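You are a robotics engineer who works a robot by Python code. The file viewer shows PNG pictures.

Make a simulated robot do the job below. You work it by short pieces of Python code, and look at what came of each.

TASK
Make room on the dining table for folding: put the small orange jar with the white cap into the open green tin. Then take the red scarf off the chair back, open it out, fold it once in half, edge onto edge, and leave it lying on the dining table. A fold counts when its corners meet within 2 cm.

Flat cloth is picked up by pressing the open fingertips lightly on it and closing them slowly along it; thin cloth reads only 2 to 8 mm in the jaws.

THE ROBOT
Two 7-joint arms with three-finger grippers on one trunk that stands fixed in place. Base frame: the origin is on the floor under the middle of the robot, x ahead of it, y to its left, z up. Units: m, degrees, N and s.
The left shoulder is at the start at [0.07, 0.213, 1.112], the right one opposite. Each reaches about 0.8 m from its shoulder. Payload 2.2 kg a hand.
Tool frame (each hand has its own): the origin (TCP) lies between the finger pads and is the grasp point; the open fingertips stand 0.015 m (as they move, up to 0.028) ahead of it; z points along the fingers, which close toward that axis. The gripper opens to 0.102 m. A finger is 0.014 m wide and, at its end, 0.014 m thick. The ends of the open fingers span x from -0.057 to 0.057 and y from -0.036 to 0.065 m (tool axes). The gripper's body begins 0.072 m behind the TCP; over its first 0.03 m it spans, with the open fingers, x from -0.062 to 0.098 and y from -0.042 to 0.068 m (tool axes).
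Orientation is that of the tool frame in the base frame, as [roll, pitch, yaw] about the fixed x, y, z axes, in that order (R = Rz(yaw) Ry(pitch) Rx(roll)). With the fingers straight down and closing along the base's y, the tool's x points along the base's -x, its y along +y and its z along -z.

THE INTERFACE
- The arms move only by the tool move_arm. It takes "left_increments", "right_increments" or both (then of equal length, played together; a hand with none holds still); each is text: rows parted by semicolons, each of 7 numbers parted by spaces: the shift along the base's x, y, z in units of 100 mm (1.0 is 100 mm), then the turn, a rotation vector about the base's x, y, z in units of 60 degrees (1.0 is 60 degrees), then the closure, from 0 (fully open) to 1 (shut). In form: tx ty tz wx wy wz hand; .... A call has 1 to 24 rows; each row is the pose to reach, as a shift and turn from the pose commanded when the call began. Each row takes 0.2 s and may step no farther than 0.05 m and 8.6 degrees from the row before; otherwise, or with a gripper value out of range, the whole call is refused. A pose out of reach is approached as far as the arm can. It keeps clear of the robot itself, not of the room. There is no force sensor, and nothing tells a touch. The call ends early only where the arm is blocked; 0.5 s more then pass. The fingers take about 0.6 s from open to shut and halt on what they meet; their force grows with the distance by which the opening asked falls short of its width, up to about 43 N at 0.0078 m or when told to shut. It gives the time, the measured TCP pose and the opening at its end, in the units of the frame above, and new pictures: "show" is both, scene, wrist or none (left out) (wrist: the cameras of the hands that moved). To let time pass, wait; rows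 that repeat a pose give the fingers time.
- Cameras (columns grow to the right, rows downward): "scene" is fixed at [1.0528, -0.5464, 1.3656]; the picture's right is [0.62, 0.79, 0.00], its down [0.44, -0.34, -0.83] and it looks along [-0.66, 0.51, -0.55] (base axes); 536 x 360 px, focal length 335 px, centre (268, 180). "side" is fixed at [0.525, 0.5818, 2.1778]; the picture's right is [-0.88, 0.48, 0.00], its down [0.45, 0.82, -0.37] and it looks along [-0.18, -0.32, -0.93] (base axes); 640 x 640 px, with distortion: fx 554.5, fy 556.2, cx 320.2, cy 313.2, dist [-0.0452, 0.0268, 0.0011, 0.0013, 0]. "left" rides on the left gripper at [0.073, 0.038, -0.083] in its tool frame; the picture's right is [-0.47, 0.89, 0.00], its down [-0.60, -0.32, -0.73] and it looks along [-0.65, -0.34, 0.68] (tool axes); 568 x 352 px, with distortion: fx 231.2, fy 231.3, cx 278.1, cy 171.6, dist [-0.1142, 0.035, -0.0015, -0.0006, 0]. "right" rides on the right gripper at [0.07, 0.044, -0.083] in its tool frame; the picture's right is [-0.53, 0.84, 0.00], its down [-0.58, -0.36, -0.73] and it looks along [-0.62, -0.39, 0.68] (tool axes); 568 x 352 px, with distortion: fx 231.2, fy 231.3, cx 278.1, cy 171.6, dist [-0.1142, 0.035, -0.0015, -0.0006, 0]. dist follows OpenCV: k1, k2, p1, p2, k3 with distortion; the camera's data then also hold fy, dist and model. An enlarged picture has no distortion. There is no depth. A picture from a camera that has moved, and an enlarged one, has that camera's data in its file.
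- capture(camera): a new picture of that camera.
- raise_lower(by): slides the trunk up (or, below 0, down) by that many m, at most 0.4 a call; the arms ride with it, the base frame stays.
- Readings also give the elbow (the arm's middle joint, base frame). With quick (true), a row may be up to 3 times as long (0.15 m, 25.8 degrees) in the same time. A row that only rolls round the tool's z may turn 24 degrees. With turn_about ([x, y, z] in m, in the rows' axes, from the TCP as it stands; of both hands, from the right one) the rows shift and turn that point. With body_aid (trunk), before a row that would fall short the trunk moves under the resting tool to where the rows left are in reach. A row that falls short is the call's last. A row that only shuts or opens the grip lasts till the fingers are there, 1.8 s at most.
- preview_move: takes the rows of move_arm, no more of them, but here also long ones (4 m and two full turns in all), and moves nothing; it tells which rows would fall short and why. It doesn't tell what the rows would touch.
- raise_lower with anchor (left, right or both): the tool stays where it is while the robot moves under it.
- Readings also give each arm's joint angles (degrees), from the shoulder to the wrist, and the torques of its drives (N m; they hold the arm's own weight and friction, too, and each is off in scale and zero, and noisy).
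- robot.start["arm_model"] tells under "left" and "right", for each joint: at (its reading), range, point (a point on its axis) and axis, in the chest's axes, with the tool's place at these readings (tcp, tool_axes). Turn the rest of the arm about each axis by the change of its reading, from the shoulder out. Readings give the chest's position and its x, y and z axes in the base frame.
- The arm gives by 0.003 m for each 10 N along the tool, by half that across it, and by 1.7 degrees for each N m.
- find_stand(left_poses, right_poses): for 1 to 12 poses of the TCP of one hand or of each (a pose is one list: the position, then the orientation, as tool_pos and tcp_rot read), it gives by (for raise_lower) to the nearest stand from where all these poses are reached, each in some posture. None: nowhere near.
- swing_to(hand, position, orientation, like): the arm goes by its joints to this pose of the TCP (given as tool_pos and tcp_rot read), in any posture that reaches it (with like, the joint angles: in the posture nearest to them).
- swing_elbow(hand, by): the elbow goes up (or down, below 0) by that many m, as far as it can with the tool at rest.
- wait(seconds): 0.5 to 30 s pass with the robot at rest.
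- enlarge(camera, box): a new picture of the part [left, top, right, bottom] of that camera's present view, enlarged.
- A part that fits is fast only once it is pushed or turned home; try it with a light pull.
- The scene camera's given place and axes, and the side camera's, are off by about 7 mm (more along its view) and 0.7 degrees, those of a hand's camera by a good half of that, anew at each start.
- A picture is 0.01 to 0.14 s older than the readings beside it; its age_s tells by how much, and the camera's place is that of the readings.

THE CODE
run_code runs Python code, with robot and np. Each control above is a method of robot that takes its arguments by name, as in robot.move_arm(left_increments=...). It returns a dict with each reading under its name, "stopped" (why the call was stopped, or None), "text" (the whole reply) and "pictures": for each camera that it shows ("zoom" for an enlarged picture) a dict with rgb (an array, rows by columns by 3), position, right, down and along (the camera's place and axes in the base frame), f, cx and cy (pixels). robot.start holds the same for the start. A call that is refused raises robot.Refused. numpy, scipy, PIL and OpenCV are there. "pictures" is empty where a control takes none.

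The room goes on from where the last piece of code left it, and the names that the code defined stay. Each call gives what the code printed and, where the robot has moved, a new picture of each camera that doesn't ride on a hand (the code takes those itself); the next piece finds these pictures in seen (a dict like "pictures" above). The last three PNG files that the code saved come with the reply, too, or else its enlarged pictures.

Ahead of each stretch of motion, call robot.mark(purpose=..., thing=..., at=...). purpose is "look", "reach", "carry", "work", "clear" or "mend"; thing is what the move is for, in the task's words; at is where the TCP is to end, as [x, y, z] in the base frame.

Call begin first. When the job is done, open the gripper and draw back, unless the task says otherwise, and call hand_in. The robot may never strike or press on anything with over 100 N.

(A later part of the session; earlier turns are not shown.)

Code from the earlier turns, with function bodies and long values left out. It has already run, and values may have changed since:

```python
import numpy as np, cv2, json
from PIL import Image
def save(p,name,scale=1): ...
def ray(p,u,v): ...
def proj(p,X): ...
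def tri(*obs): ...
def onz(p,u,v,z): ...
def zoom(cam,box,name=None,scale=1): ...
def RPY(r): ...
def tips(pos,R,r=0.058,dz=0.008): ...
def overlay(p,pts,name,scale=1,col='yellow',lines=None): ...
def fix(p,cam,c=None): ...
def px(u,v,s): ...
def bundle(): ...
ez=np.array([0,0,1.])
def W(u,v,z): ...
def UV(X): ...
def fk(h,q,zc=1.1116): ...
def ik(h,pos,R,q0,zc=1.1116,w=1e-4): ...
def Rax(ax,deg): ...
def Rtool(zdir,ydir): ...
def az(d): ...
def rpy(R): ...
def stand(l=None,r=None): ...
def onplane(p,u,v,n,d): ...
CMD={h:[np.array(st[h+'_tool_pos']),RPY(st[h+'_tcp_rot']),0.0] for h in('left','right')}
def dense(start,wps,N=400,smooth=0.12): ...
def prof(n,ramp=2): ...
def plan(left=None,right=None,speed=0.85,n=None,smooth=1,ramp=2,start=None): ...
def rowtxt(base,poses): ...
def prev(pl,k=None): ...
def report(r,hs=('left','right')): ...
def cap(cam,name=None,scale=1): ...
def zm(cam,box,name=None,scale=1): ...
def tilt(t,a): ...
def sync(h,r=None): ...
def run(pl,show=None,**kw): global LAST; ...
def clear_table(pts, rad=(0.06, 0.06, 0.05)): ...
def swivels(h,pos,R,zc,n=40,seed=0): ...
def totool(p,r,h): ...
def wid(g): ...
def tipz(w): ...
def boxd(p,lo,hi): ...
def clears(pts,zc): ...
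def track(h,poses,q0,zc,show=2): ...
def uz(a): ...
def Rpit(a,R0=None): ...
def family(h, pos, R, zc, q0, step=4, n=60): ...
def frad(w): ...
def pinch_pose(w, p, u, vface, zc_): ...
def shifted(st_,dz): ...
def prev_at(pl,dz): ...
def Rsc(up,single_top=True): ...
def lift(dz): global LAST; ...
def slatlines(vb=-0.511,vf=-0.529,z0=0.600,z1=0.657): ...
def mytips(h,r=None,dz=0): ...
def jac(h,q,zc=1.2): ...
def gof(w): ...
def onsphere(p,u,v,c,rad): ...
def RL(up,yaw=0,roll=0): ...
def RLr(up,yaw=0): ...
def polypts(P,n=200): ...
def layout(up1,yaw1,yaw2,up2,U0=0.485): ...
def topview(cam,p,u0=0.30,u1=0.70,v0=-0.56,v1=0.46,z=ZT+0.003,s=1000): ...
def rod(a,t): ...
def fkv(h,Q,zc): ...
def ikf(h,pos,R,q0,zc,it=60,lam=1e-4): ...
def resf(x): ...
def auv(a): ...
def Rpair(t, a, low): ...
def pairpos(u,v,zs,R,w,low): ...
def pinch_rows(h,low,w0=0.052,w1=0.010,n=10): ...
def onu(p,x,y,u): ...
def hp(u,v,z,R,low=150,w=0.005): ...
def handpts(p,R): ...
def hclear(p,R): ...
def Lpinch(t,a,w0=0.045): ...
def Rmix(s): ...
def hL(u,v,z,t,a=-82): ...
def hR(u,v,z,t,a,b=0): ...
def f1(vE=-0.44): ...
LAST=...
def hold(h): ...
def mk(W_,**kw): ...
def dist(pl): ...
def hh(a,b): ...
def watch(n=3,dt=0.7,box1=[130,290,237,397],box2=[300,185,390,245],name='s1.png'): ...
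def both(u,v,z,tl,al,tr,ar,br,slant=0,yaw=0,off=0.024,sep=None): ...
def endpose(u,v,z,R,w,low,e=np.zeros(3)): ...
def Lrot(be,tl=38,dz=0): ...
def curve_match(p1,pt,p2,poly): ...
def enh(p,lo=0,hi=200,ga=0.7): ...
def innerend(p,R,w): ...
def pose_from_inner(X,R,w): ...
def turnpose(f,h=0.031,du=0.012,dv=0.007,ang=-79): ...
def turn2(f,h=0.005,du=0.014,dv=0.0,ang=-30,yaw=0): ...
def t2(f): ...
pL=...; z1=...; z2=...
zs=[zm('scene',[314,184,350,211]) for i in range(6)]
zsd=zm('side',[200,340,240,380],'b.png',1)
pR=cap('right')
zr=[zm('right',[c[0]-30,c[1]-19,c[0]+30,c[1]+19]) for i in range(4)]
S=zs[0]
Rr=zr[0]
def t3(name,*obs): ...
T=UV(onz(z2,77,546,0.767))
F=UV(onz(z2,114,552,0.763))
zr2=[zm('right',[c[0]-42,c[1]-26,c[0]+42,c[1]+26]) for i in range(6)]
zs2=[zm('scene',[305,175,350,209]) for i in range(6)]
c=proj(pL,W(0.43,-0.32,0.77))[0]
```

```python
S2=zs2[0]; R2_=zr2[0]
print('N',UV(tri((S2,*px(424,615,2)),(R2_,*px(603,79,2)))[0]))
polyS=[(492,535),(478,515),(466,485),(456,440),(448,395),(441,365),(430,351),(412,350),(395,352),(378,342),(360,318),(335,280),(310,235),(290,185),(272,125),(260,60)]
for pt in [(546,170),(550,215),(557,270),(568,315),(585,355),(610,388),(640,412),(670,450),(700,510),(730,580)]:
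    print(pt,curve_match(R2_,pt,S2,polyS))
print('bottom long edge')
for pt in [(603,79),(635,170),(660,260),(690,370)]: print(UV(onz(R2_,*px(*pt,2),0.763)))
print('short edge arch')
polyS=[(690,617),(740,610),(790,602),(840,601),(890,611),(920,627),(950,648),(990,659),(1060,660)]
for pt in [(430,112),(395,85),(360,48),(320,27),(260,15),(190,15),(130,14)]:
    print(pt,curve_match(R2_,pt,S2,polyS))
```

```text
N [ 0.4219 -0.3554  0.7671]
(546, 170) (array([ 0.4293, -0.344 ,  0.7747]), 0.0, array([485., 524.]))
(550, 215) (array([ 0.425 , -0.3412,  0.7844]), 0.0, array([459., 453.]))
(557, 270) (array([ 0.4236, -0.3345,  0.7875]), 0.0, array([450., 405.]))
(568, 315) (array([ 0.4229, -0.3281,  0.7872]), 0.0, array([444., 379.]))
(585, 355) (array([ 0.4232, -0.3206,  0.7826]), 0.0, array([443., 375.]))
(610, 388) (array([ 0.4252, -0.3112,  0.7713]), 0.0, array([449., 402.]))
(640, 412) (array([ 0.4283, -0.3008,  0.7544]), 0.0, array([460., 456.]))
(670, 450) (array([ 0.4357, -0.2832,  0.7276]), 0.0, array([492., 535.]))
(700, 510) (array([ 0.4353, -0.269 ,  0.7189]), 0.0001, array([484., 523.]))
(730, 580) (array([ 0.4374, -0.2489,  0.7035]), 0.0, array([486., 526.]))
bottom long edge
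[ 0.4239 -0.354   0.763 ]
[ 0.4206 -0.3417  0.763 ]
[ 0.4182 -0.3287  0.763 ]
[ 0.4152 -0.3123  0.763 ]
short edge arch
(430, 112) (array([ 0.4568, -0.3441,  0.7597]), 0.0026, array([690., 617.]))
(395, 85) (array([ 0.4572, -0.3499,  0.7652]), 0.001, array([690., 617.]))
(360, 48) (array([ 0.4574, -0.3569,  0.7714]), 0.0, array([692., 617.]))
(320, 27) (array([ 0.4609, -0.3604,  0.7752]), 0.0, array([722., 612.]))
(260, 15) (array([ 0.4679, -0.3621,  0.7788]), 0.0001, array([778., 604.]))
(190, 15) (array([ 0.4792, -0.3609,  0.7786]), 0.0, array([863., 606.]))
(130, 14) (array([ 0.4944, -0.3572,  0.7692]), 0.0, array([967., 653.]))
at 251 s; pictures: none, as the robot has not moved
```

```python
N0=W(0.4228,-0.3502,0.763)
def reg(p,xy,s=2):
    q=dict(p); o,d=ray(p,*px(*xy,s)); X=o+d*((N0-o)@d); q['position']=np.array(p['position'])+(N0-X); return q
Sr=reg(S2,(424,615)); Rg=reg(R2_,(603,79)); Dg=reg(zsd,(344,155),1)
polyD=[(395,177),(402,172),(420,169),(450,167),(480,167),(500,168)]
polyD2=[((x+.5)*2-.5,(y+.5)*2-.5) for x,y in polyD]
for pt in [(546,170),(550,215),(557,270),(568,315),(585,355),(610,388),(640,412)]:
    print(pt,curve_match(Rg,pt,Dg,polyD2))
print('scene')
for pt in [(492,535),(478,515),(466,485),(456,440),(448,395),(441,365),(430,351),(412,350),(395,352)]:
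    print(pt,curve_match(Sr,pt,Dg,polyD2))
print('right+scene')
polyS=[(492,535),(478,515),(466,485),(456,440),(448,395),(441,365),(430,351),(412,350),(395,352),(378,342),(360,318),(335,280),(310,235),(290,185),(272,125),(260,60)]
for pt in [(546,170),(550,215),(557,270),(568,315),(585,355)]:
    print(pt,curve_match(Rg,pt,Sr,polyS[:6]))
for pt in [(598,375),(610,388),(640,412),(670,450),(700,510),(730,580)]:
    print(pt,curve_match(Rg,pt,Sr,polyS[5:]))
print('bottom long edge')
for pt in [(603,79),(635,170),(660,260),(690,370)]: print(UV(onz(Rg,*px(*pt,2),0.763)))
print(UV(Rg['position']),UV(Sr['position']),UV(Dg['position']))
```

```text
(546, 170) (array([ 0.4277, -0.3386,  0.7735]), 0.0016, array([790., 354.]))
(550, 215) (array([ 0.4267, -0.3352,  0.7785]), 0.0, array([805., 344.]))
(557, 270) (array([ 0.4251, -0.3286,  0.7819]), 0.0, array([877., 336.]))
(568, 315) (array([ 0.4237, -0.3226,  0.7833]), 0.0, array([945., 334.]))
(585, 355) (array([ 0.4222, -0.3176,  0.7836]), 0.0007, array([998., 336.]))
(610, 388) (array([ 0.4204, -0.3154,  0.7844]), 0.0035, array([998., 336.]))
(640, 412) (array([ 0.4183, -0.3137,  0.7834]), 0.0061, array([999., 336.]))
scene
(492, 535) (array([ 0.4288, -0.3388,  0.7701]), 0.0029, array([790., 354.]))
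(478, 515) (array([ 0.428 , -0.338 ,  0.7723]), 0.0016, array([790., 354.]))
(466, 485) (array([ 0.4273, -0.3368,  0.7759]), 0.0001, array([790., 354.]))
(456, 440) (array([ 0.4258, -0.3322,  0.78  ]), 0.0, array([839., 339.]))
(448, 395) (array([ 0.4245, -0.3258,  0.7829]), 0.0, array([909., 334.]))
(441, 365) (array([ 0.4234, -0.3206,  0.7843]), 0.0, array([966., 335.]))
(430, 351) (array([ 0.4223, -0.318 ,  0.7845]), 0.0005, array([996., 336.]))
(412, 350) (array([ 0.4211, -0.318 ,  0.784 ]), 0.0017, array([995., 336.]))
(395, 352) (array([ 0.4198, -0.3179,  0.783 ]), 0.0027, array([998., 336.]))
right+scene
(546, 170) (array([ 0.4297, -0.3392,  0.7718]), 0.0001, array([481., 519.]))
(550, 215) (array([ 0.4265, -0.3353,  0.7788]), 0.0, array([461., 461.]))
(557, 270) (array([ 0.4249, -0.3288,  0.7824]), 0.0, array([451., 411.]))
(568, 315) (array([ 0.4243, -0.3221,  0.782 ]), 0.0, array([446., 385.]))
(585, 355) (array([ 0.4246, -0.3145,  0.7772]), 0.0, array([445., 381.]))
(598, 375) (array([ 0.4211, -0.3133,  0.7813]), 0.0, array([423., 351.]))
(610, 388) (array([ 0.4203, -0.3108,  0.7794]), 0.0, array([415., 350.]))
(640, 412) (array([ 0.4176, -0.306 ,  0.7756]), 0.0, array([394., 351.]))
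(670, 450) (array([ 0.4097, -0.3042,  0.7839]), 0.0, array([343., 292.]))
(700, 510) (array([ 0.4097, -0.2913,  0.7757]), 0.0002, array([339., 286.]))
(730, 580) (array([ 0.4109, -0.2744,  0.7637]), 0.0001, array([341., 288.]))
bottom long edge
[ 0.4228 -0.3502  0.763 ]
[ 0.4194 -0.3377  0.763 ]
[ 0.4171 -0.3249  0.763 ]
[ 0.414  -0.3084  0.763 ]
[ 0.2312 -0.4831  1.1879] [ 0.3648 -1.1356  1.3644] [0.782  0.0428 2.1725]
at 251 s; pictures: none, as the robot has not moved
```

```python
we=0.08
def fpose(u,v,z,R,w=we,k=1,e=np.zeros(3)):
    return W(u,v,z)-tips(np.zeros(3),R,frad(w),tipz(w))[k]-e
for az in (-15,-25,-35):
    Re=Rpair(58,az,210)
    pe0=fpose(0.405,-0.3145,0.776,Re)
    p,R,g=CMD['left']
    via=(pe0+ez*0.045-auv(az)*0.004,Re,gof(we))
    pl=plan(left=[via,(pe0,Re,gof(we))],speed=0.7)
    ext=[(fpose(0.433,-0.327,0.771,Re),Re,gof(we)),(fpose(0.447,-0.333,0.80,Re),Re,gof(we)),(fpose(0.447,-0.36,0.79,Re),Re,gof(we)),(fpose(0.447,-0.39,0.78,Re),Re,gof(we))]
    print(az,len(pl['left']),prev({'left':pl['left']+ext}))
    q=track('left',pl['left']+ext,LAST['left_joint angles'],LAST['chest position'][2],show=3)
    print([UV(tips(pp,RR,frad(0.06),tipz(0.06))[1]).round(3).tolist() for pp,RR,_ in pl['left'][::2]])
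```

```text
-15 11 left hand would fall short: row 15 (row 15: the arm is stretched; short by 0.011 m and 0.0 degrees; the last pose is in reach with the trunk moved by -0.05 m; with body_aid the robot looks for a place from which the rows are in reach)
1 [ 0.443 -0.273  0.9  ] [  7.  29. -53.  93. -66. -39. -26.] e 0.0 elb [0.326 0.157 1.047] {'chair': 0.349, 'table': 0.141, 'chest': 0.103}
4 [ 0.42  -0.297  0.896] [ 10.  19. -55.  93. -50. -56. -49.] e 0.0 elb [0.298 0.108 1.03 ] {'chair': 0.293, 'table': 0.181, 'chest': 0.073}
7 [ 0.408 -0.312  0.884] [ 13.   5. -53.  84. -47. -73. -60.] e 0.0 elb [0.264 0.043 1.026] {'chair': 0.231, 'table': 0.207, 'chest': 0.035}
10 [ 0.41  -0.316  0.838] [ 17.  -3. -52.  64. -48. -74. -56.] e 0.0 elb [ 0.247 -0.003  1.036] {'chair': 0.187, 'table': 0.177, 'chest': 0.006}
13 [ 0.453 -0.334  0.851] [ 23.  -3. -50.  60. -44. -71. -58.] e 0.0 elb [ 0.268 -0.021  1.048] {'chair': 0.172, 'table': 0.17, 'chest': 0.009}
15 [ 0.453 -0.392  0.831] [ 42. -22. -59.  11. -40. -56. -37.] e 0.0028 elb [ 0.241 -0.129  1.124] {'chair': 0.115, 'table': 0.154, 'chest': -0.018}
[[0.442, -0.297, 0.862], [0.428, -0.308, 0.858], [0.417, -0.316, 0.85], [0.411, -0.318, 0.839], [0.41, -0.316, 0.815], [0.413, -0.317, 0.782]]
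-25 10 every row is in reach
1 [ 0.443 -0.273  0.9  ] [  7.  29. -54.  93. -66. -38. -26.] e 0.0 elb [0.327 0.157 1.047] {'chair': 0.349, 'table': 0.141, 'chest': 0.103}
4 [ 0.418 -0.3    0.895] [ 11.  20. -56.  94. -48. -55. -52.] e 0.0 elb [0.306 0.108 1.033] {'chair': 0.295, 'table': 0.182, 'chest': 0.076}
7 [ 0.407 -0.314  0.878] [ 15.   8. -56.  85. -42. -71. -65.] e 0.0 elb [0.277 0.048 1.029] {'chair': 0.237, 'table': 0.203, 'chest': 0.042}
10 [ 0.41  -0.317  0.827] [ 17.   3. -57.  69. -44. -67. -58.] e 0.0 elb [0.268 0.023 1.032] {'chair': 0.213, 'table': 0.162, 'chest': 0.027}
13 [ 0.452 -0.362  0.841] [ 26.  -2. -54.  57. -41. -62. -59.] e 0.0 elb [ 0.282 -0.024  1.054] {'chair': 0.171, 'table': 0.158, 'chest': 0.016}
14 [ 0.452 -0.392  0.831] [ 32.  -9. -55.  39. -43. -56. -52.] e 0.0 elb [ 0.27  -0.07   1.077] {'chair': 0.139, 'table': 0.148, 'chest': -0.002}
[[0.442, -0.297, 0.862], [0.426, -0.309, 0.857], [0.414, -0.318, 0.847], [0.409, -0.318, 0.833], [0.412, -0.318, 0.793]]
-35 9 every row is in reach
1 [ 0.442 -0.274  0.9  ] [  7.  30. -54.  93. -66. -38. -26.] e 0.0 elb [0.328 0.157 1.047] {'chair': 0.349, 'table': 0.142, 'chest': 0.103}
4 [ 0.415 -0.303  0.893] [ 12.  21. -58.  94. -44. -54. -55.] e 0.0 elb [0.317 0.109 1.037] {'chair': 0.297, 'table': 0.182, 'chest': 0.081}
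7 [ 0.407 -0.316  0.861] [ 17.  12. -59.  84. -37. -66. -68.] e 0.0 elb [0.298 0.058 1.033] {'chair': 0.247, 'table': 0.187, 'chest': 0.054}
10 [ 0.438 -0.33   0.822] [ 21.   9. -59.  69. -39. -56. -61.] e 0.0 elb [0.3   0.033 1.039] {'chair': 0.226, 'table': 0.139, 'chest': 0.045}
13 [ 0.452 -0.393  0.831] [ 30.  -2. -59.  50. -38. -51. -59.] e 0.0 elb [ 0.293 -0.037  1.064] {'chair': 0.165, 'table': 0.144, 'chest': 0.018}
[[0.441, -0.297, 0.862], [0.423, -0.311, 0.855], [0.411, -0.319, 0.842], [0.41, -0.318, 0.816], [0.412, -0.319, 0.782]]
at 251 s; pictures: scene, side
```

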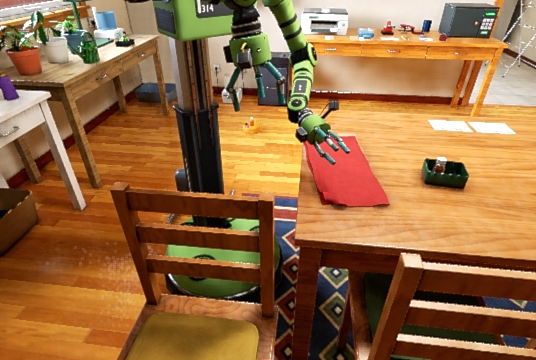

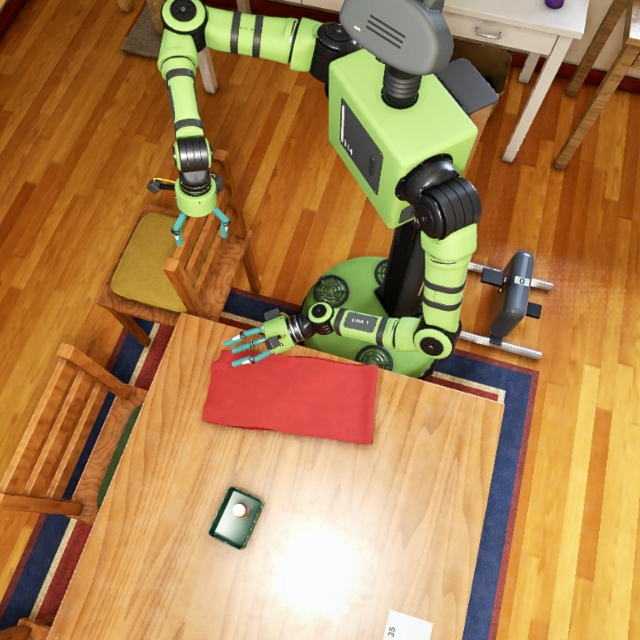

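```python
az=-32; Re=Rpair(58,az,210)
pe0=fpose(0.405,-0.3098,0.771,Re,e=W(-0.001,0,0.001))
via=(pe0+ez*0.04-auv(az)*0.005,Re,gof(we))
pl=plan(left=[via,(pe0,Re,gof(we))],speed=0.7)
t=prev(pl); print(t)
if 'every row' in t:
    robot.mark(purpose='mend',thing='red scarf (untuck the near corner with one fingertip)',at=[float(x) for x in fpose(0.447,-0.335,0.80,Re)])
    r=run(pl)
    print(UV(mytips('left')), UV(np.array(LAST['left_tool_pos'])-CMD['left'][0]))
    pL=cap('left'); zl=zm('left',[205,85,345,205],'a.png',2)
    z1=zm('scene',[300,170,354,210],'b.png',2)
    z2=zm('side',[200,325,260,385],'c.png',1)
```

```text
every row is in reach
left uvz [ 0.4094 -0.3128  0.8236] err mm [-1.3 -1.   2.4] deg 0.5 w 0.0795 q [15.5, 7.3, -57.7, 73.0, -43.6, -61.8, -60.8] elbow [0.277  0.0466 1.0303] tq [9.03, -3.35, 1.76, 4.96, -1.06, 0.21, 0.11]
t 252.9 chest [0.0003, -0.0002, 1.3166] stopped None
[[ 0.4149 -0.3633  0.8314]
 [ 0.4046 -0.3097  0.7725]
 [ 0.4569 -0.2949  0.8316]] [-0.0017  0.0002  0.0024]
at 253 s; pictures: scene, side, a.png, b.png, c.png
```

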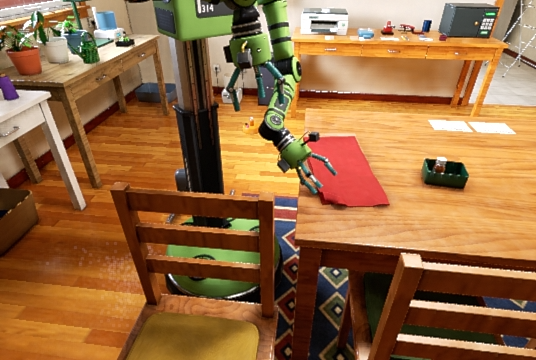

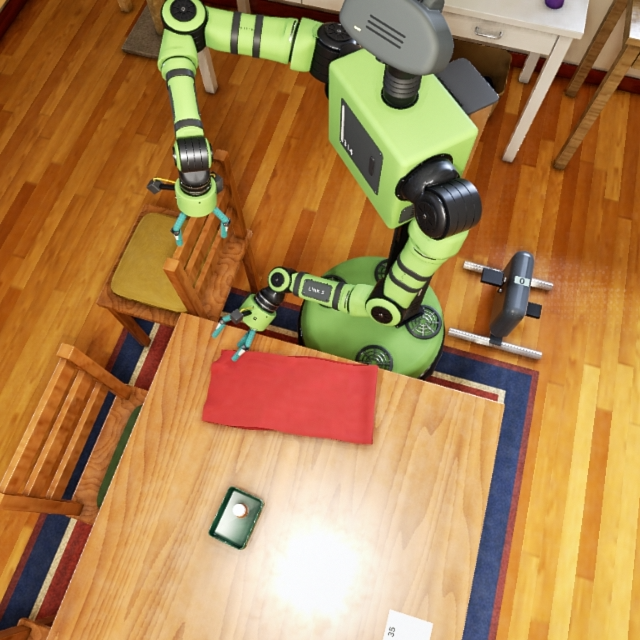

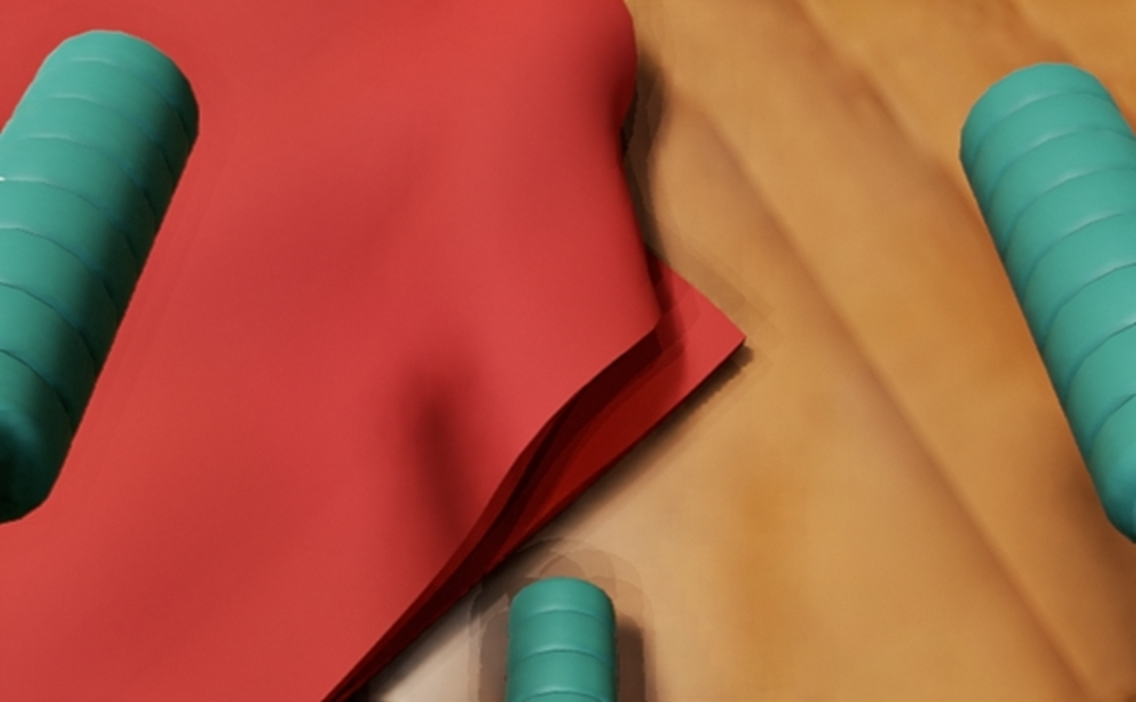

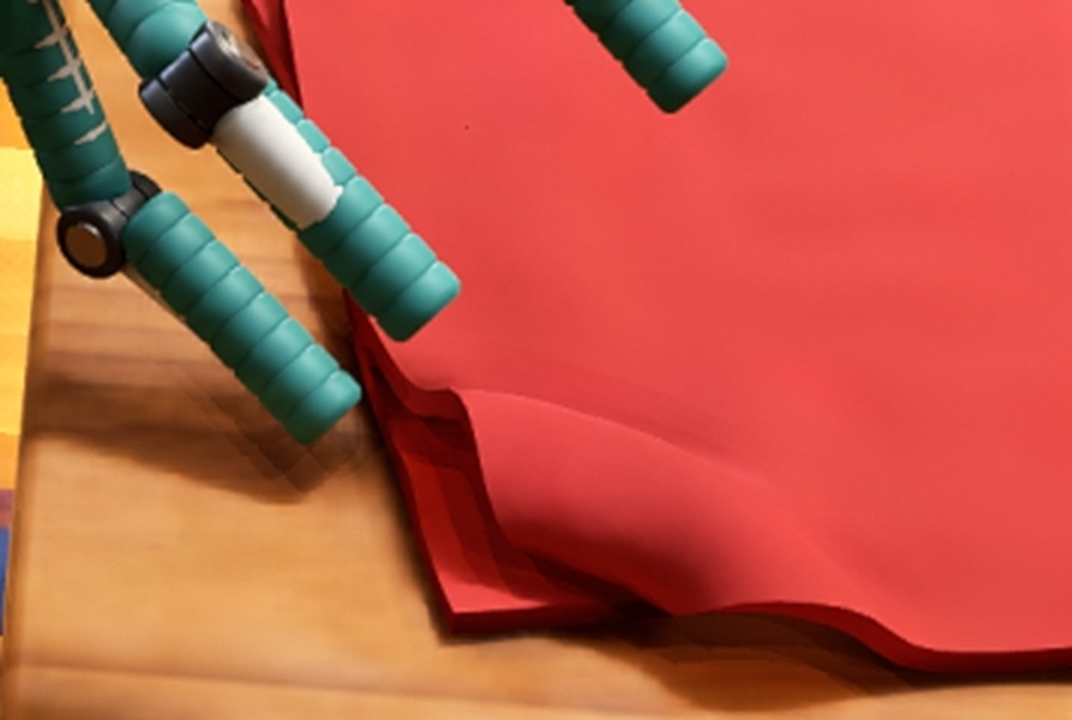

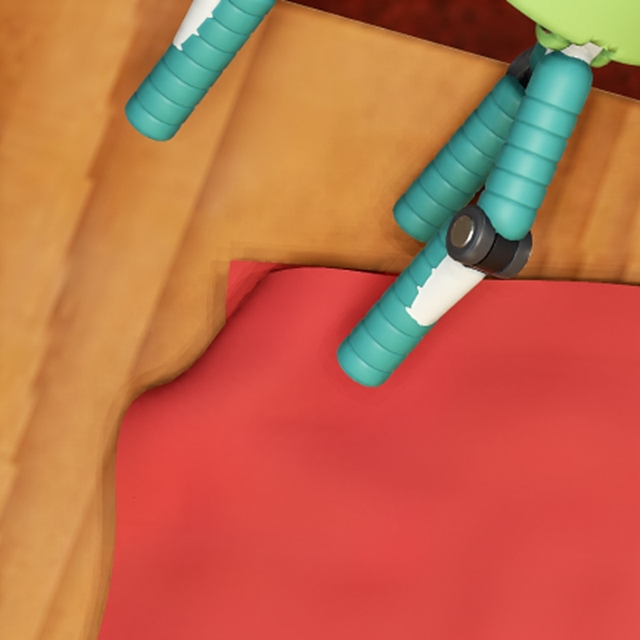

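```python
Sr=reg(z1,(450,612)); Dg=reg(z2,(230,261),1); Lg=reg(zl,(743,339))
print('shift L',UV(Lg['position']-np.array(zl['position'])),'S',UV(Sr['position']-np.array(z1['position'])),'D',UV(Dg['position']-np.array(z2['position'])))
Tt=mytips('left')
for nm,pp,s in (('scene',Sr,2),('side',Dg,1),('left',Lg,2),('left raw',zl,2)):
    print(nm,((proj(pp,Tt[1])+.5)*s-.5).round(0),'crest',((proj(pp,W(0.4243,-0.322,0.783))+.5)*s-.5).round(0))
X,res=tri((Sr,*px(332,419,2)),(Dg,408,222)); print('tip centre',UV(X),res)
polyL=[(660,322),(630,350),(590,382),(555,415),(520,455),(490,505),(460,545),(420,595),(380,640)]
for pt in [(505,540),(490,500),(478,455),(469,415),(462,396),(452,389),(435,391),(418,387),(400,368)]:
    print(pt,curve_match(Sr,pt,Lg,polyL))
```

```text
shift L [-0.0022  0.0023 -0.0012] S [ 0.0006 -0.0001 -0.0001] D [-0.0006  0.0001  0.0001]
scene [[344. 410.]] crest [[469. 411.]]
side [[400. 227.]] crest [[321. 273.]]
left [[562. 583.]] crest [[569. 386.]]
left raw [[555. 608.]] crest [[562. 413.]]
tip centre [ 0.4025 -0.309   0.7701] [0.0003, 0.0003]
(505, 540) (array([ 0.4301, -0.3394,  0.77  ]), 0.001, array([660., 322.]))
(490, 500) (array([ 0.4277, -0.3378,  0.7768]), 0.0004, array([660., 322.]))
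(478, 455) (array([ 0.4254, -0.3358,  0.7843]), 0.0, array([660., 322.]))
(469, 415) (array([ 0.4236, -0.3324,  0.7897]), 0.0, array([648., 333.]))
(462, 396) (array([ 0.4225, -0.3274,  0.7898]), 0.0, array([617., 360.]))
(452, 389) (array([ 0.4214, -0.3178,  0.7842]), 0.0, array([552., 419.]))
(435, 391) (array([ 0.4192, -0.3101,  0.7781]), 0.0, array([507., 476.]))
(418, 387) (array([ 0.4167, -0.3044,  0.7745]), 0.0, array([478., 520.]))
(400, 368) (array([ 0.4139, -0.2969,  0.7729]), 0.0, array([439., 571.]))
at 253 s; pictures: none, as the robot has not moved
```

```python
p,R,g=CMD['left']
rows=[(p+auv(-32)*0.004-ez*0.0016,R,g),(p+auv(-32)*0.011-ez*0.0018,R,g),(p+auv(-32)*0.019-ez*0.0018,R,g),(p+auv(-31)*0.026-ez*0.0018,R,g),(p+auv(-29)*0.032-ez*0.0015,R,g)]
r=run({'left':rows})
print(UV(mytips('left')), UV(np.array(LAST['left_tool_pos'])-CMD['left'][0]))
zl=zm('left',[205,105,345,225],'a.png',2)
z1=zm('scene',[300,170,354,210],'b.png',2)
z2=zm('side',[190,335,290,435],'c.png',1)
```

```text
left uvz [ 0.4357 -0.3292  0.8219] err mm [-1.9 -2.9  2.2] deg 0.4 w 0.0795 q [19.4, 6.1, -56.3, 66.9, -41.6, -57.9, -60.8] elbow [0.2866 0.025  1.0375] tq [10.78, -2.56, 2.24, 4.84, -1.02, 0.22, 0.03]
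t 254.2 chest [0.0003, -0.0002, 1.3166] stopped None
[[ 0.4411 -0.3797  0.8296]
 [ 0.4309 -0.326   0.7708]
 [ 0.4832 -0.3113  0.8299]] [-0.0034 -0.0007  0.0022]
at 254 s; pictures: scene, side, a.png, b.png, c.png
```

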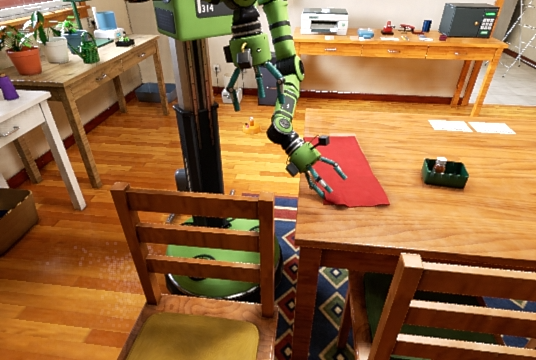

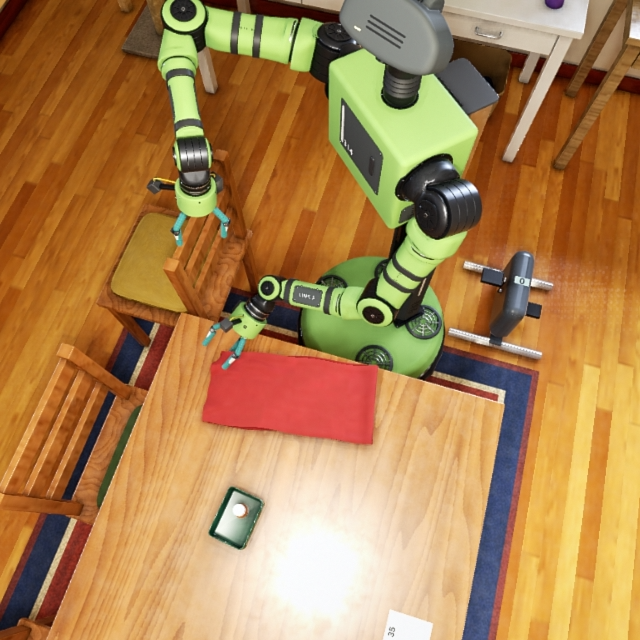

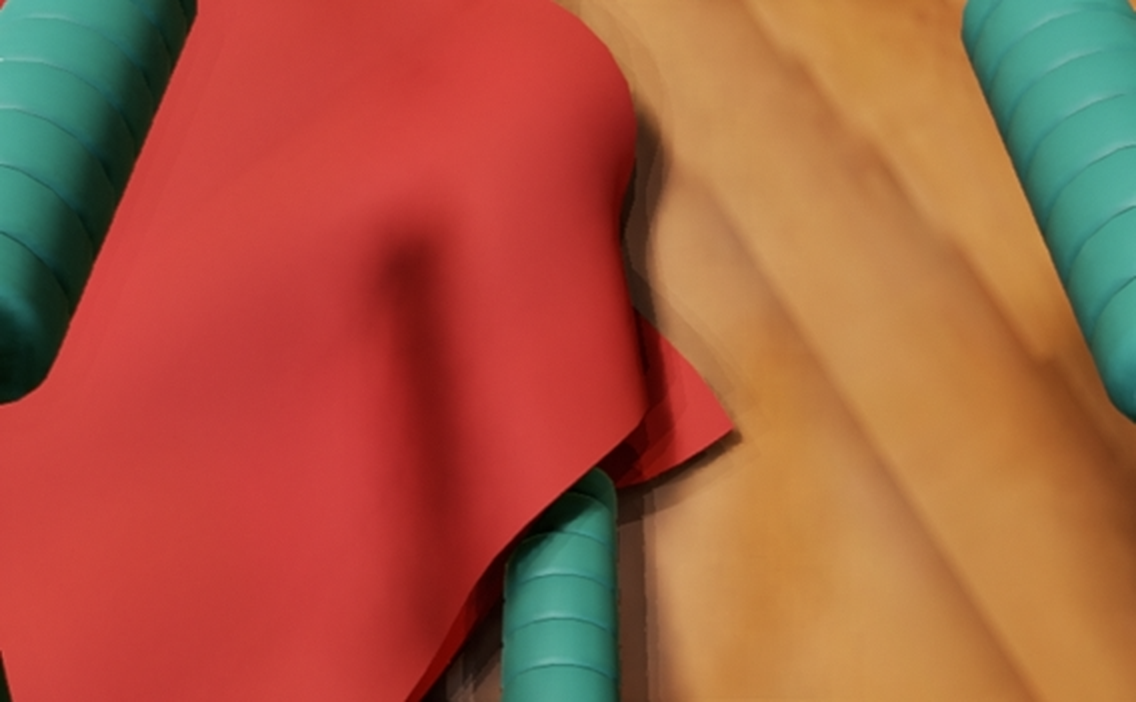

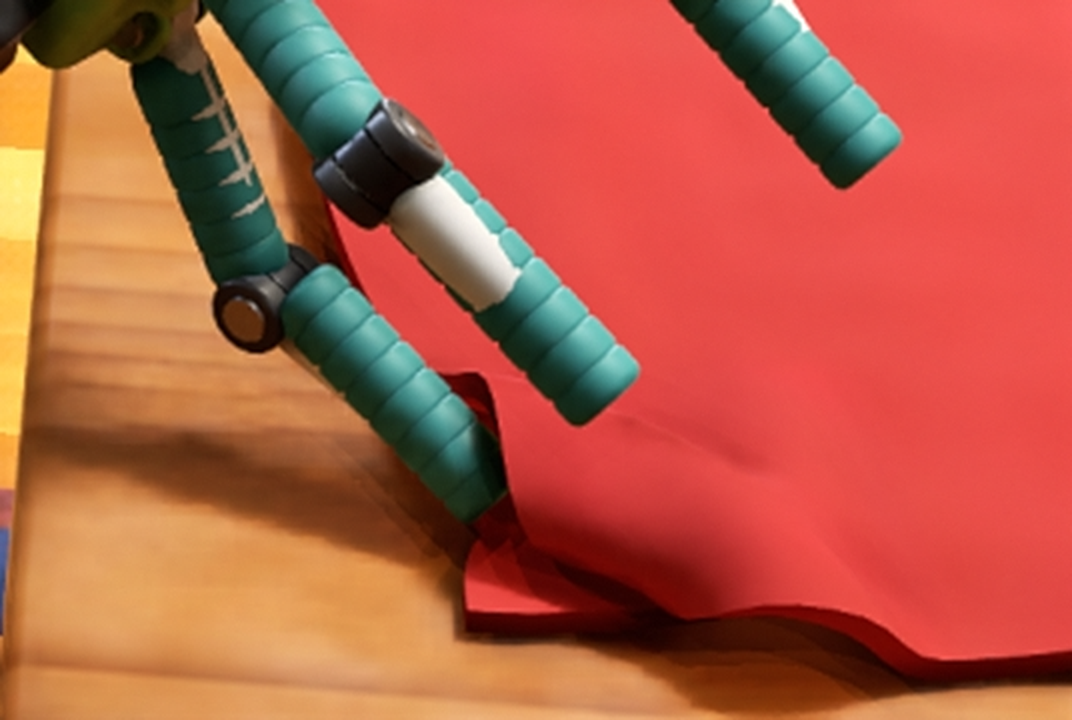

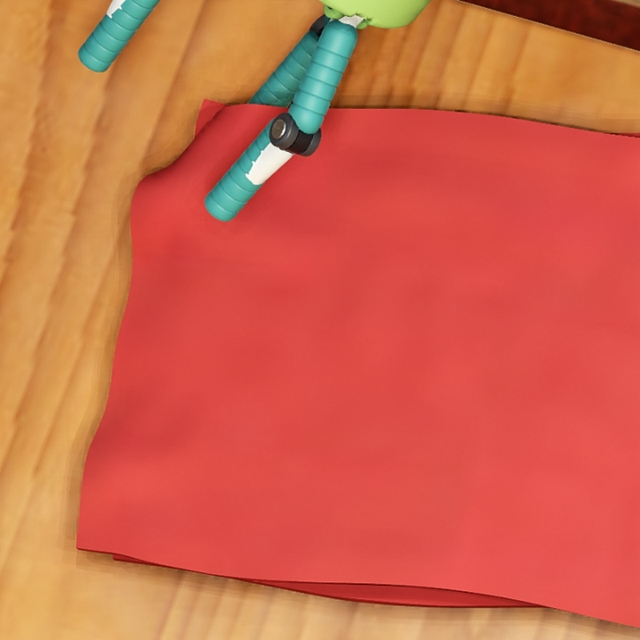

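```python
p,R,g=CMD['left']
X0=tips(p,R,frad(we),tipz(we))[1]
def fp(X,R): return (X-tips(np.zeros(3),R,frad(we),tipz(we))[1],R,g)
rows=[fp(X0+ez*0.003,Rpair(60,az,210)),fp(X0+ez*0.006+auv(-22)*0.003,Rpair(63,az,210)),fp(X0+ez*0.007+auv(-22)*0.008,Rpair(66,az,210)),fp(X0+ez*0.008+auv(-22)*0.014,Rpair(68,az,210))]
pl={'left':rows}; t=prev(pl); print(t,[hclear(x[0],x[1])[1] for x in rows])
if 'every row' in t:
    r=run(pl)
    print(UV(mytips('left')), UV(np.array(LAST['left_tool_pos'])-CMD['left'][0]))
    zl=zm('left',[205,105,345,225],'a.png',2)
    z1=zm('scene',[300,170,354,210],'b.png',2)
    z2=zm('side',[190,335,290,435],'c.png',1)
```

```text
every row is in reach [np.float64(0.06), np.float64(0.059), np.float64(0.056), np.float64(0.054)]
left uvz [ 0.4413 -0.3307  0.8293] err mm [-1.  -3.4  1.3] deg 0.2 w 0.0795 q [19.3, 5.6, -59.6, 61.8, -56.0, -57.6, -47.7] elbow [0.2848 0.0264 1.0362] tq [10.22, -2.93, 1.75, 4.36, -1.23, -0.09, 0.1]
t 255.5 chest [0.0003, -0.0002, 1.3166] stopped None
[[ 0.4447 -0.3803  0.8425]
 [ 0.4441 -0.3325  0.778 ]
 [ 0.4874 -0.3123  0.8426]] [-0.0031 -0.0018  0.0013]
at 255 s; pictures: scene, side, a.png, b.png, c.png
```

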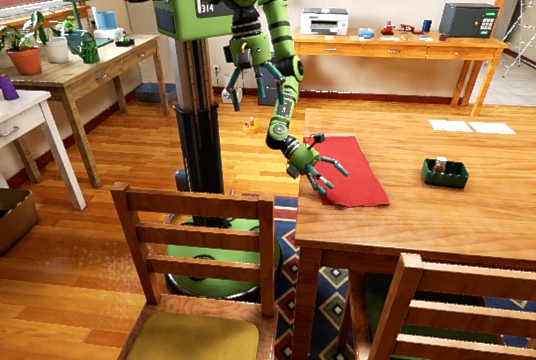

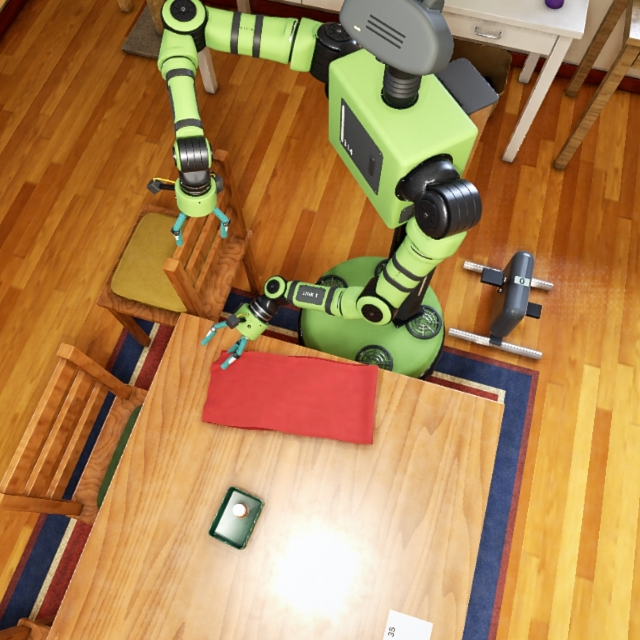

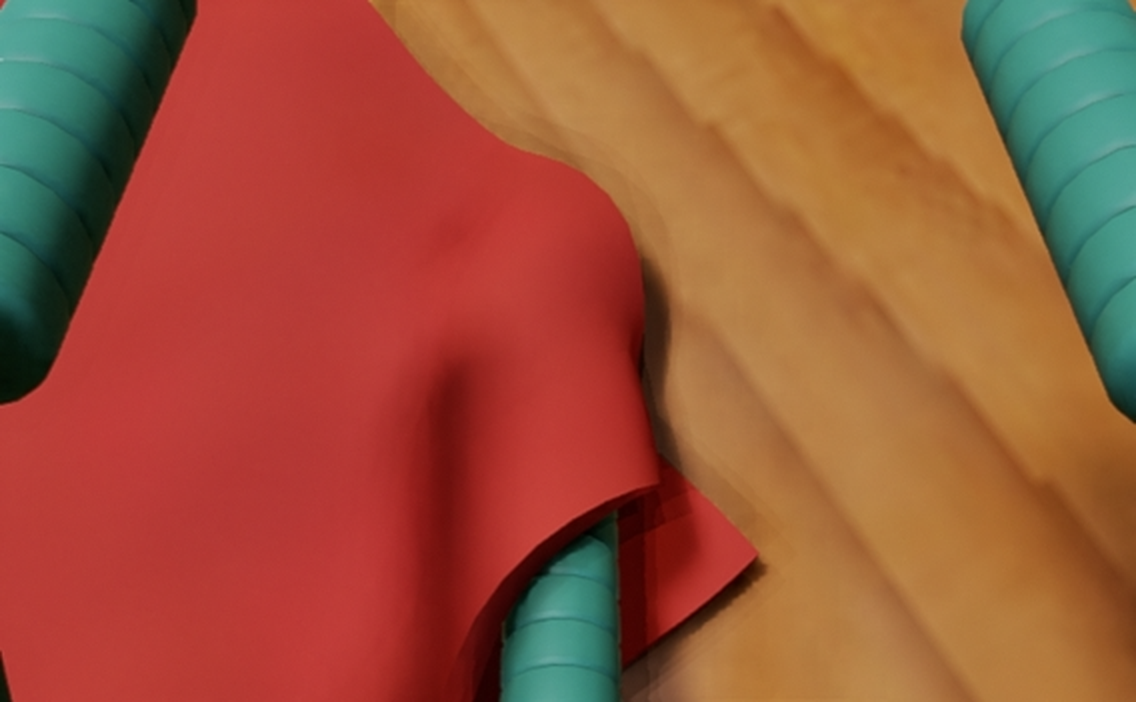

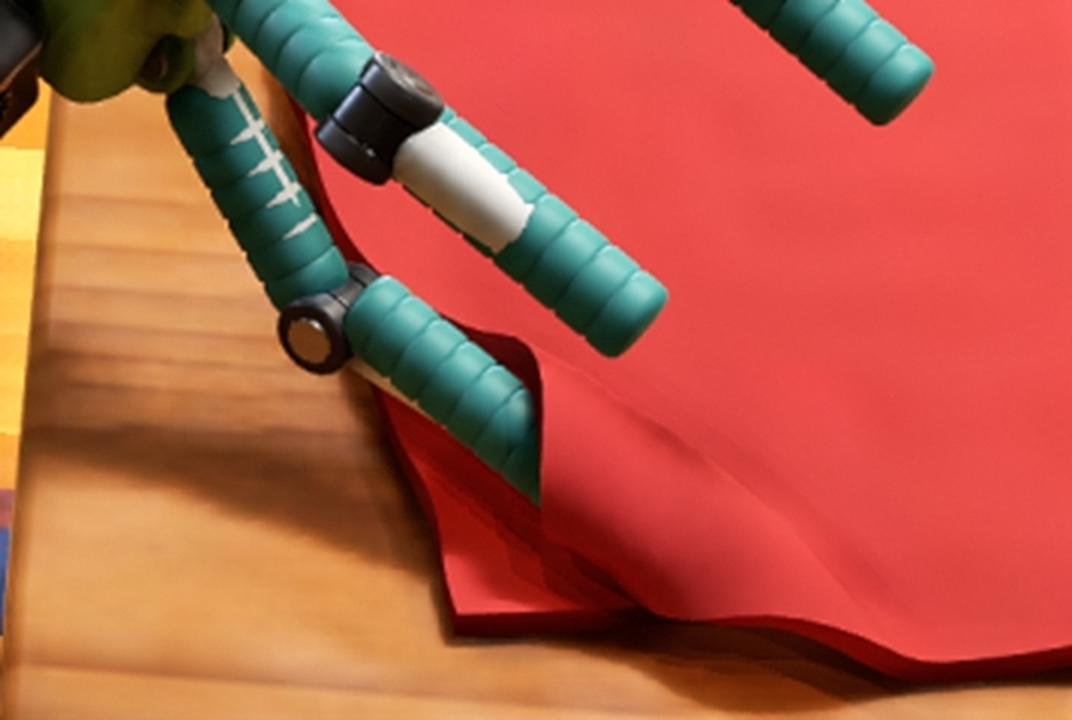

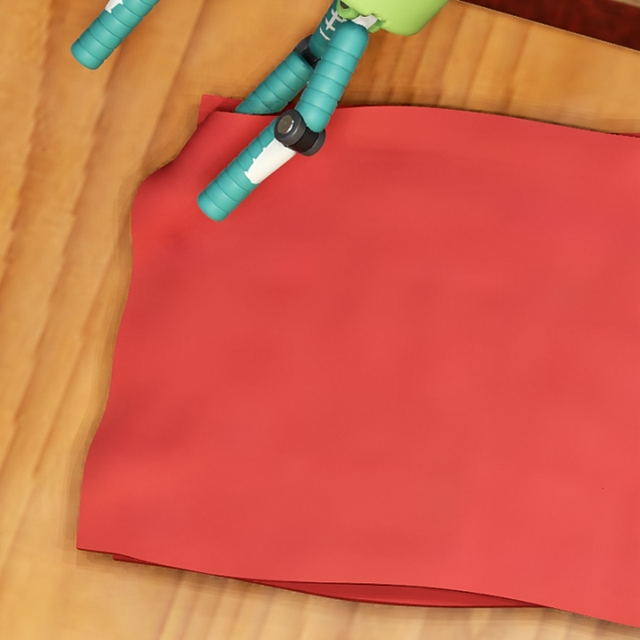

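```python
p,R,g=CMD['left']
X0=tips(p,R,frad(we),tipz(we))[1]
rows=[fp(X0+ez*0.002+auv(-20)*0.004,Rpair(70,az,210)),fp(X0+ez*0.006+auv(-20)*0.009,Rpair(73,az,210)),fp(X0+ez*0.011+auv(-20)*0.012,Rpair(76,az,210)),fp(X0+ez*0.016+auv(-20)*0.013,Rpair(78,az,210)),fp(X0+ez*0.020+auv(-20)*0.013,Rpair(79,az,210))]
pl={'left':rows}; t=prev(pl); print(t,[hclear(x[0],x[1])[1] for x in rows])
if 'every row' in t:
    r=run(pl)
    print(UV(mytips('left')), UV(np.array(LAST['left_tool_pos'])-CMD['left'][0]))
    zl=zm('left',[205,105,345,225],'a.png',2)
    z1=zm('scene',[300,168,360,212],'b.png',2)
    z2=zm('side',[190,335,290,435],'c.png',1)
```

```text
every row is in reach [np.float64(0.053), np.float64(0.052), np.float64(0.052), np.float64(0.054), np.float64(0.057)]
left uvz [ 0.4468 -0.3276  0.8476] err mm [-1.5 -0.6  1.1] deg 0.1 w 0.0795 q [20.2, 4.6, -63.3, 56.0, -68.9, -61.9, -35.5] elbow [0.2807 0.0184 1.0392] tq [10.71, -3.48, 1.78, 3.78, -1.24, -0.55, 0.13]
t 257.0 chest [0.0002, -0.0001, 1.3166] stopped None
[[ 0.4478 -0.3755  0.8661]
 [ 0.4579 -0.3344  0.7979]
 [ 0.4903 -0.3074  0.8662]] [-0.0015  0.0006  0.0011]
at 257 s; pictures: scene, side, a.png, b.png, c.png
```

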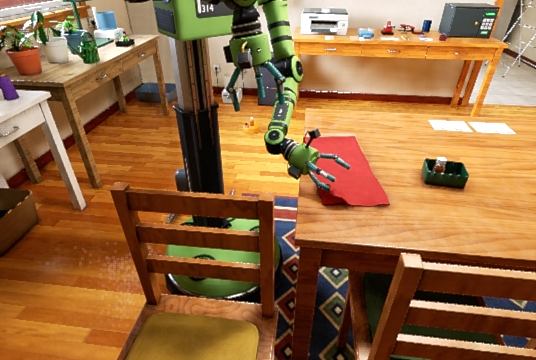

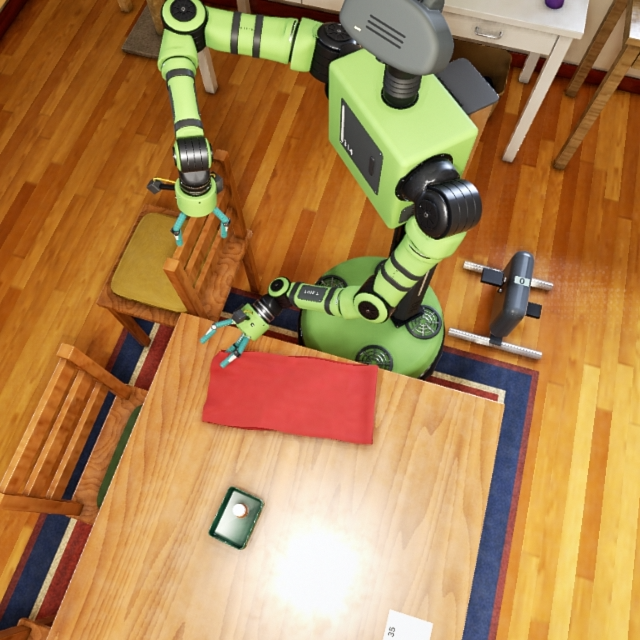

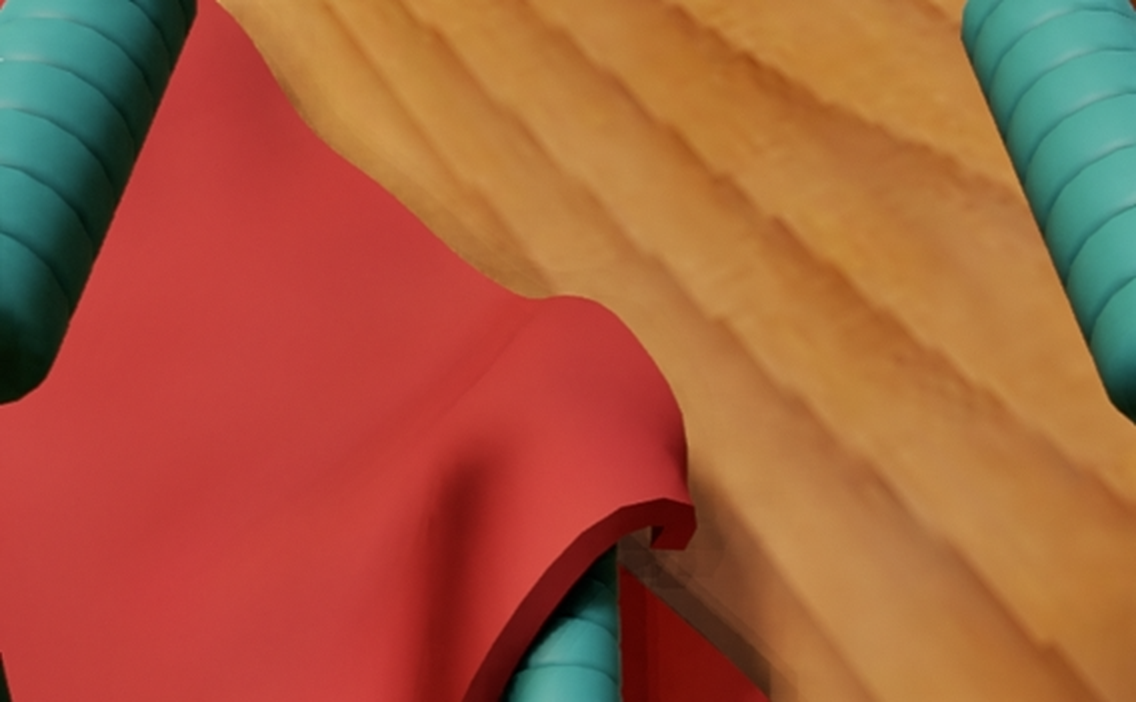

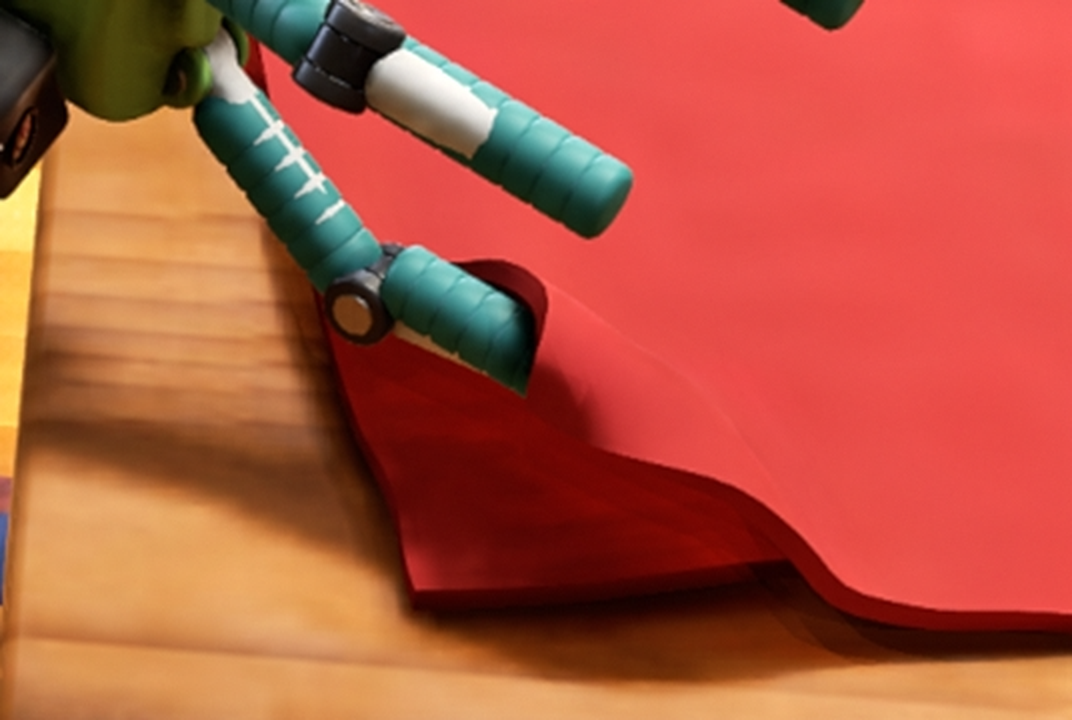

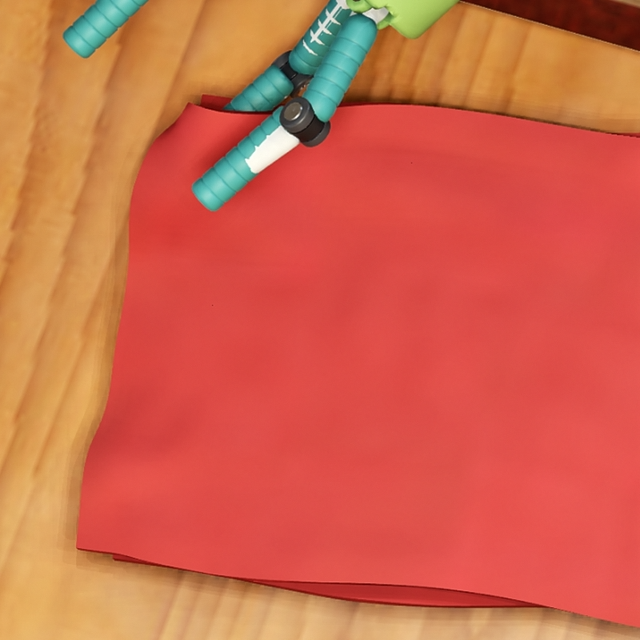

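```python
Sr=reg(z1,(412,590)); Dg=reg(z2,(202,95),1)
print('N now',UV(tri((z1,*px(412,590,2)),(z2,202,95))[0]))
X,res=tri((Sr,*px(524,394,2)),(Dg,190,102)); print('tip',UV(X),res)
polyD=[(190,102),(205,107),(225,111),(250,113),(280,112),(335,105),(360,105),(400,104)]
polyD2=[((x+.5)*2-.5,(y+.5)*2-.5) for x,y in polyD]
E=[]
for pt in [(524,394),(532,360),(541,330),(547,300),(540,279),(520,265),(495,259),(465,260)]:
    m=curve_match(Sr,pt,Dg,polyD2); E.append(m[0]); print(pt,m)
polyD=[(190,102),(178,118),(160,135),(148,152),(138,178),(131,205),(128,250),(122,300)]
polyD2=[((x+.5)*2-.5,(y+.5)*2-.5) for x,y in polyD]
print('short')
for pt in [(560,425),(600,447),(660,463),(720,481),(770,513),(810,555),(850,592),(900,606)]:
    m=curve_match(Sr,pt,Dg,polyD2); print(pt,m)
pR=cap('right','a.png',2)
c=proj(pR,W(0.43,-0.31,0.78))[0]
zr2=[zm('right',[c[0]-50,c[1]-31,c[0]+50,c[1]+31]) for i in range(3)]
save(zr2[0],'a.png',2)
```

```text
N now [ 0.4234 -0.3501  0.7628]
tip [ 0.4379 -0.343   0.8026] [0.0008, 0.0008]
(524, 394) (array([ 0.4379, -0.343 ,  0.8026]), 0.0008, array([380., 204.]))
(532, 360) (array([ 0.4391, -0.3412,  0.8086]), 0.0005, array([380., 204.]))
(541, 330) (array([ 0.4402, -0.3396,  0.814 ]), 0.0003, array([380., 204.]))
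(547, 300) (array([ 0.4411, -0.3377,  0.819 ]), 0.0, array([383., 205.]))
(540, 279) (array([ 0.4404, -0.3278,  0.8165]), 0.0, array([432., 219.]))
(520, 265) (array([ 0.4376, -0.318 ,  0.8126]), 0.0, array([486., 225.]))
(495, 259) (array([ 0.4337, -0.3099,  0.808 ]), 0.0, array([534., 225.]))
(465, 260) (array([ 0.4291, -0.303 ,  0.8027]), 0.0001, array([577., 222.]))
short
(560, 425) (array([ 0.4452, -0.3467,  0.799 ]), 0.0, array([352., 241.]))
(600, 447) (array([ 0.452 , -0.3507,  0.7978]), 0.0, array([323., 268.]))
(660, 463) (array([ 0.4622, -0.3532,  0.7972]), 0.0001, array([294., 311.]))
(720, 481) (array([ 0.4728, -0.3538,  0.7947]), 0.0, array([275., 363.]))
(770, 513) (array([ 0.4822, -0.3542,  0.7888]), 0.0001, array([262., 413.]))
(810, 555) (array([ 0.49  , -0.3537,  0.7801]), 0.0, array([259., 461.]))
(850, 592) (array([ 0.4981, -0.3529,  0.7722]), 0.0001, array([255., 509.]))
(900, 606) (array([ 0.5074, -0.3513,  0.7687]), 0.0001, array([250., 558.]))
at 257 s; pictures: a.png
```

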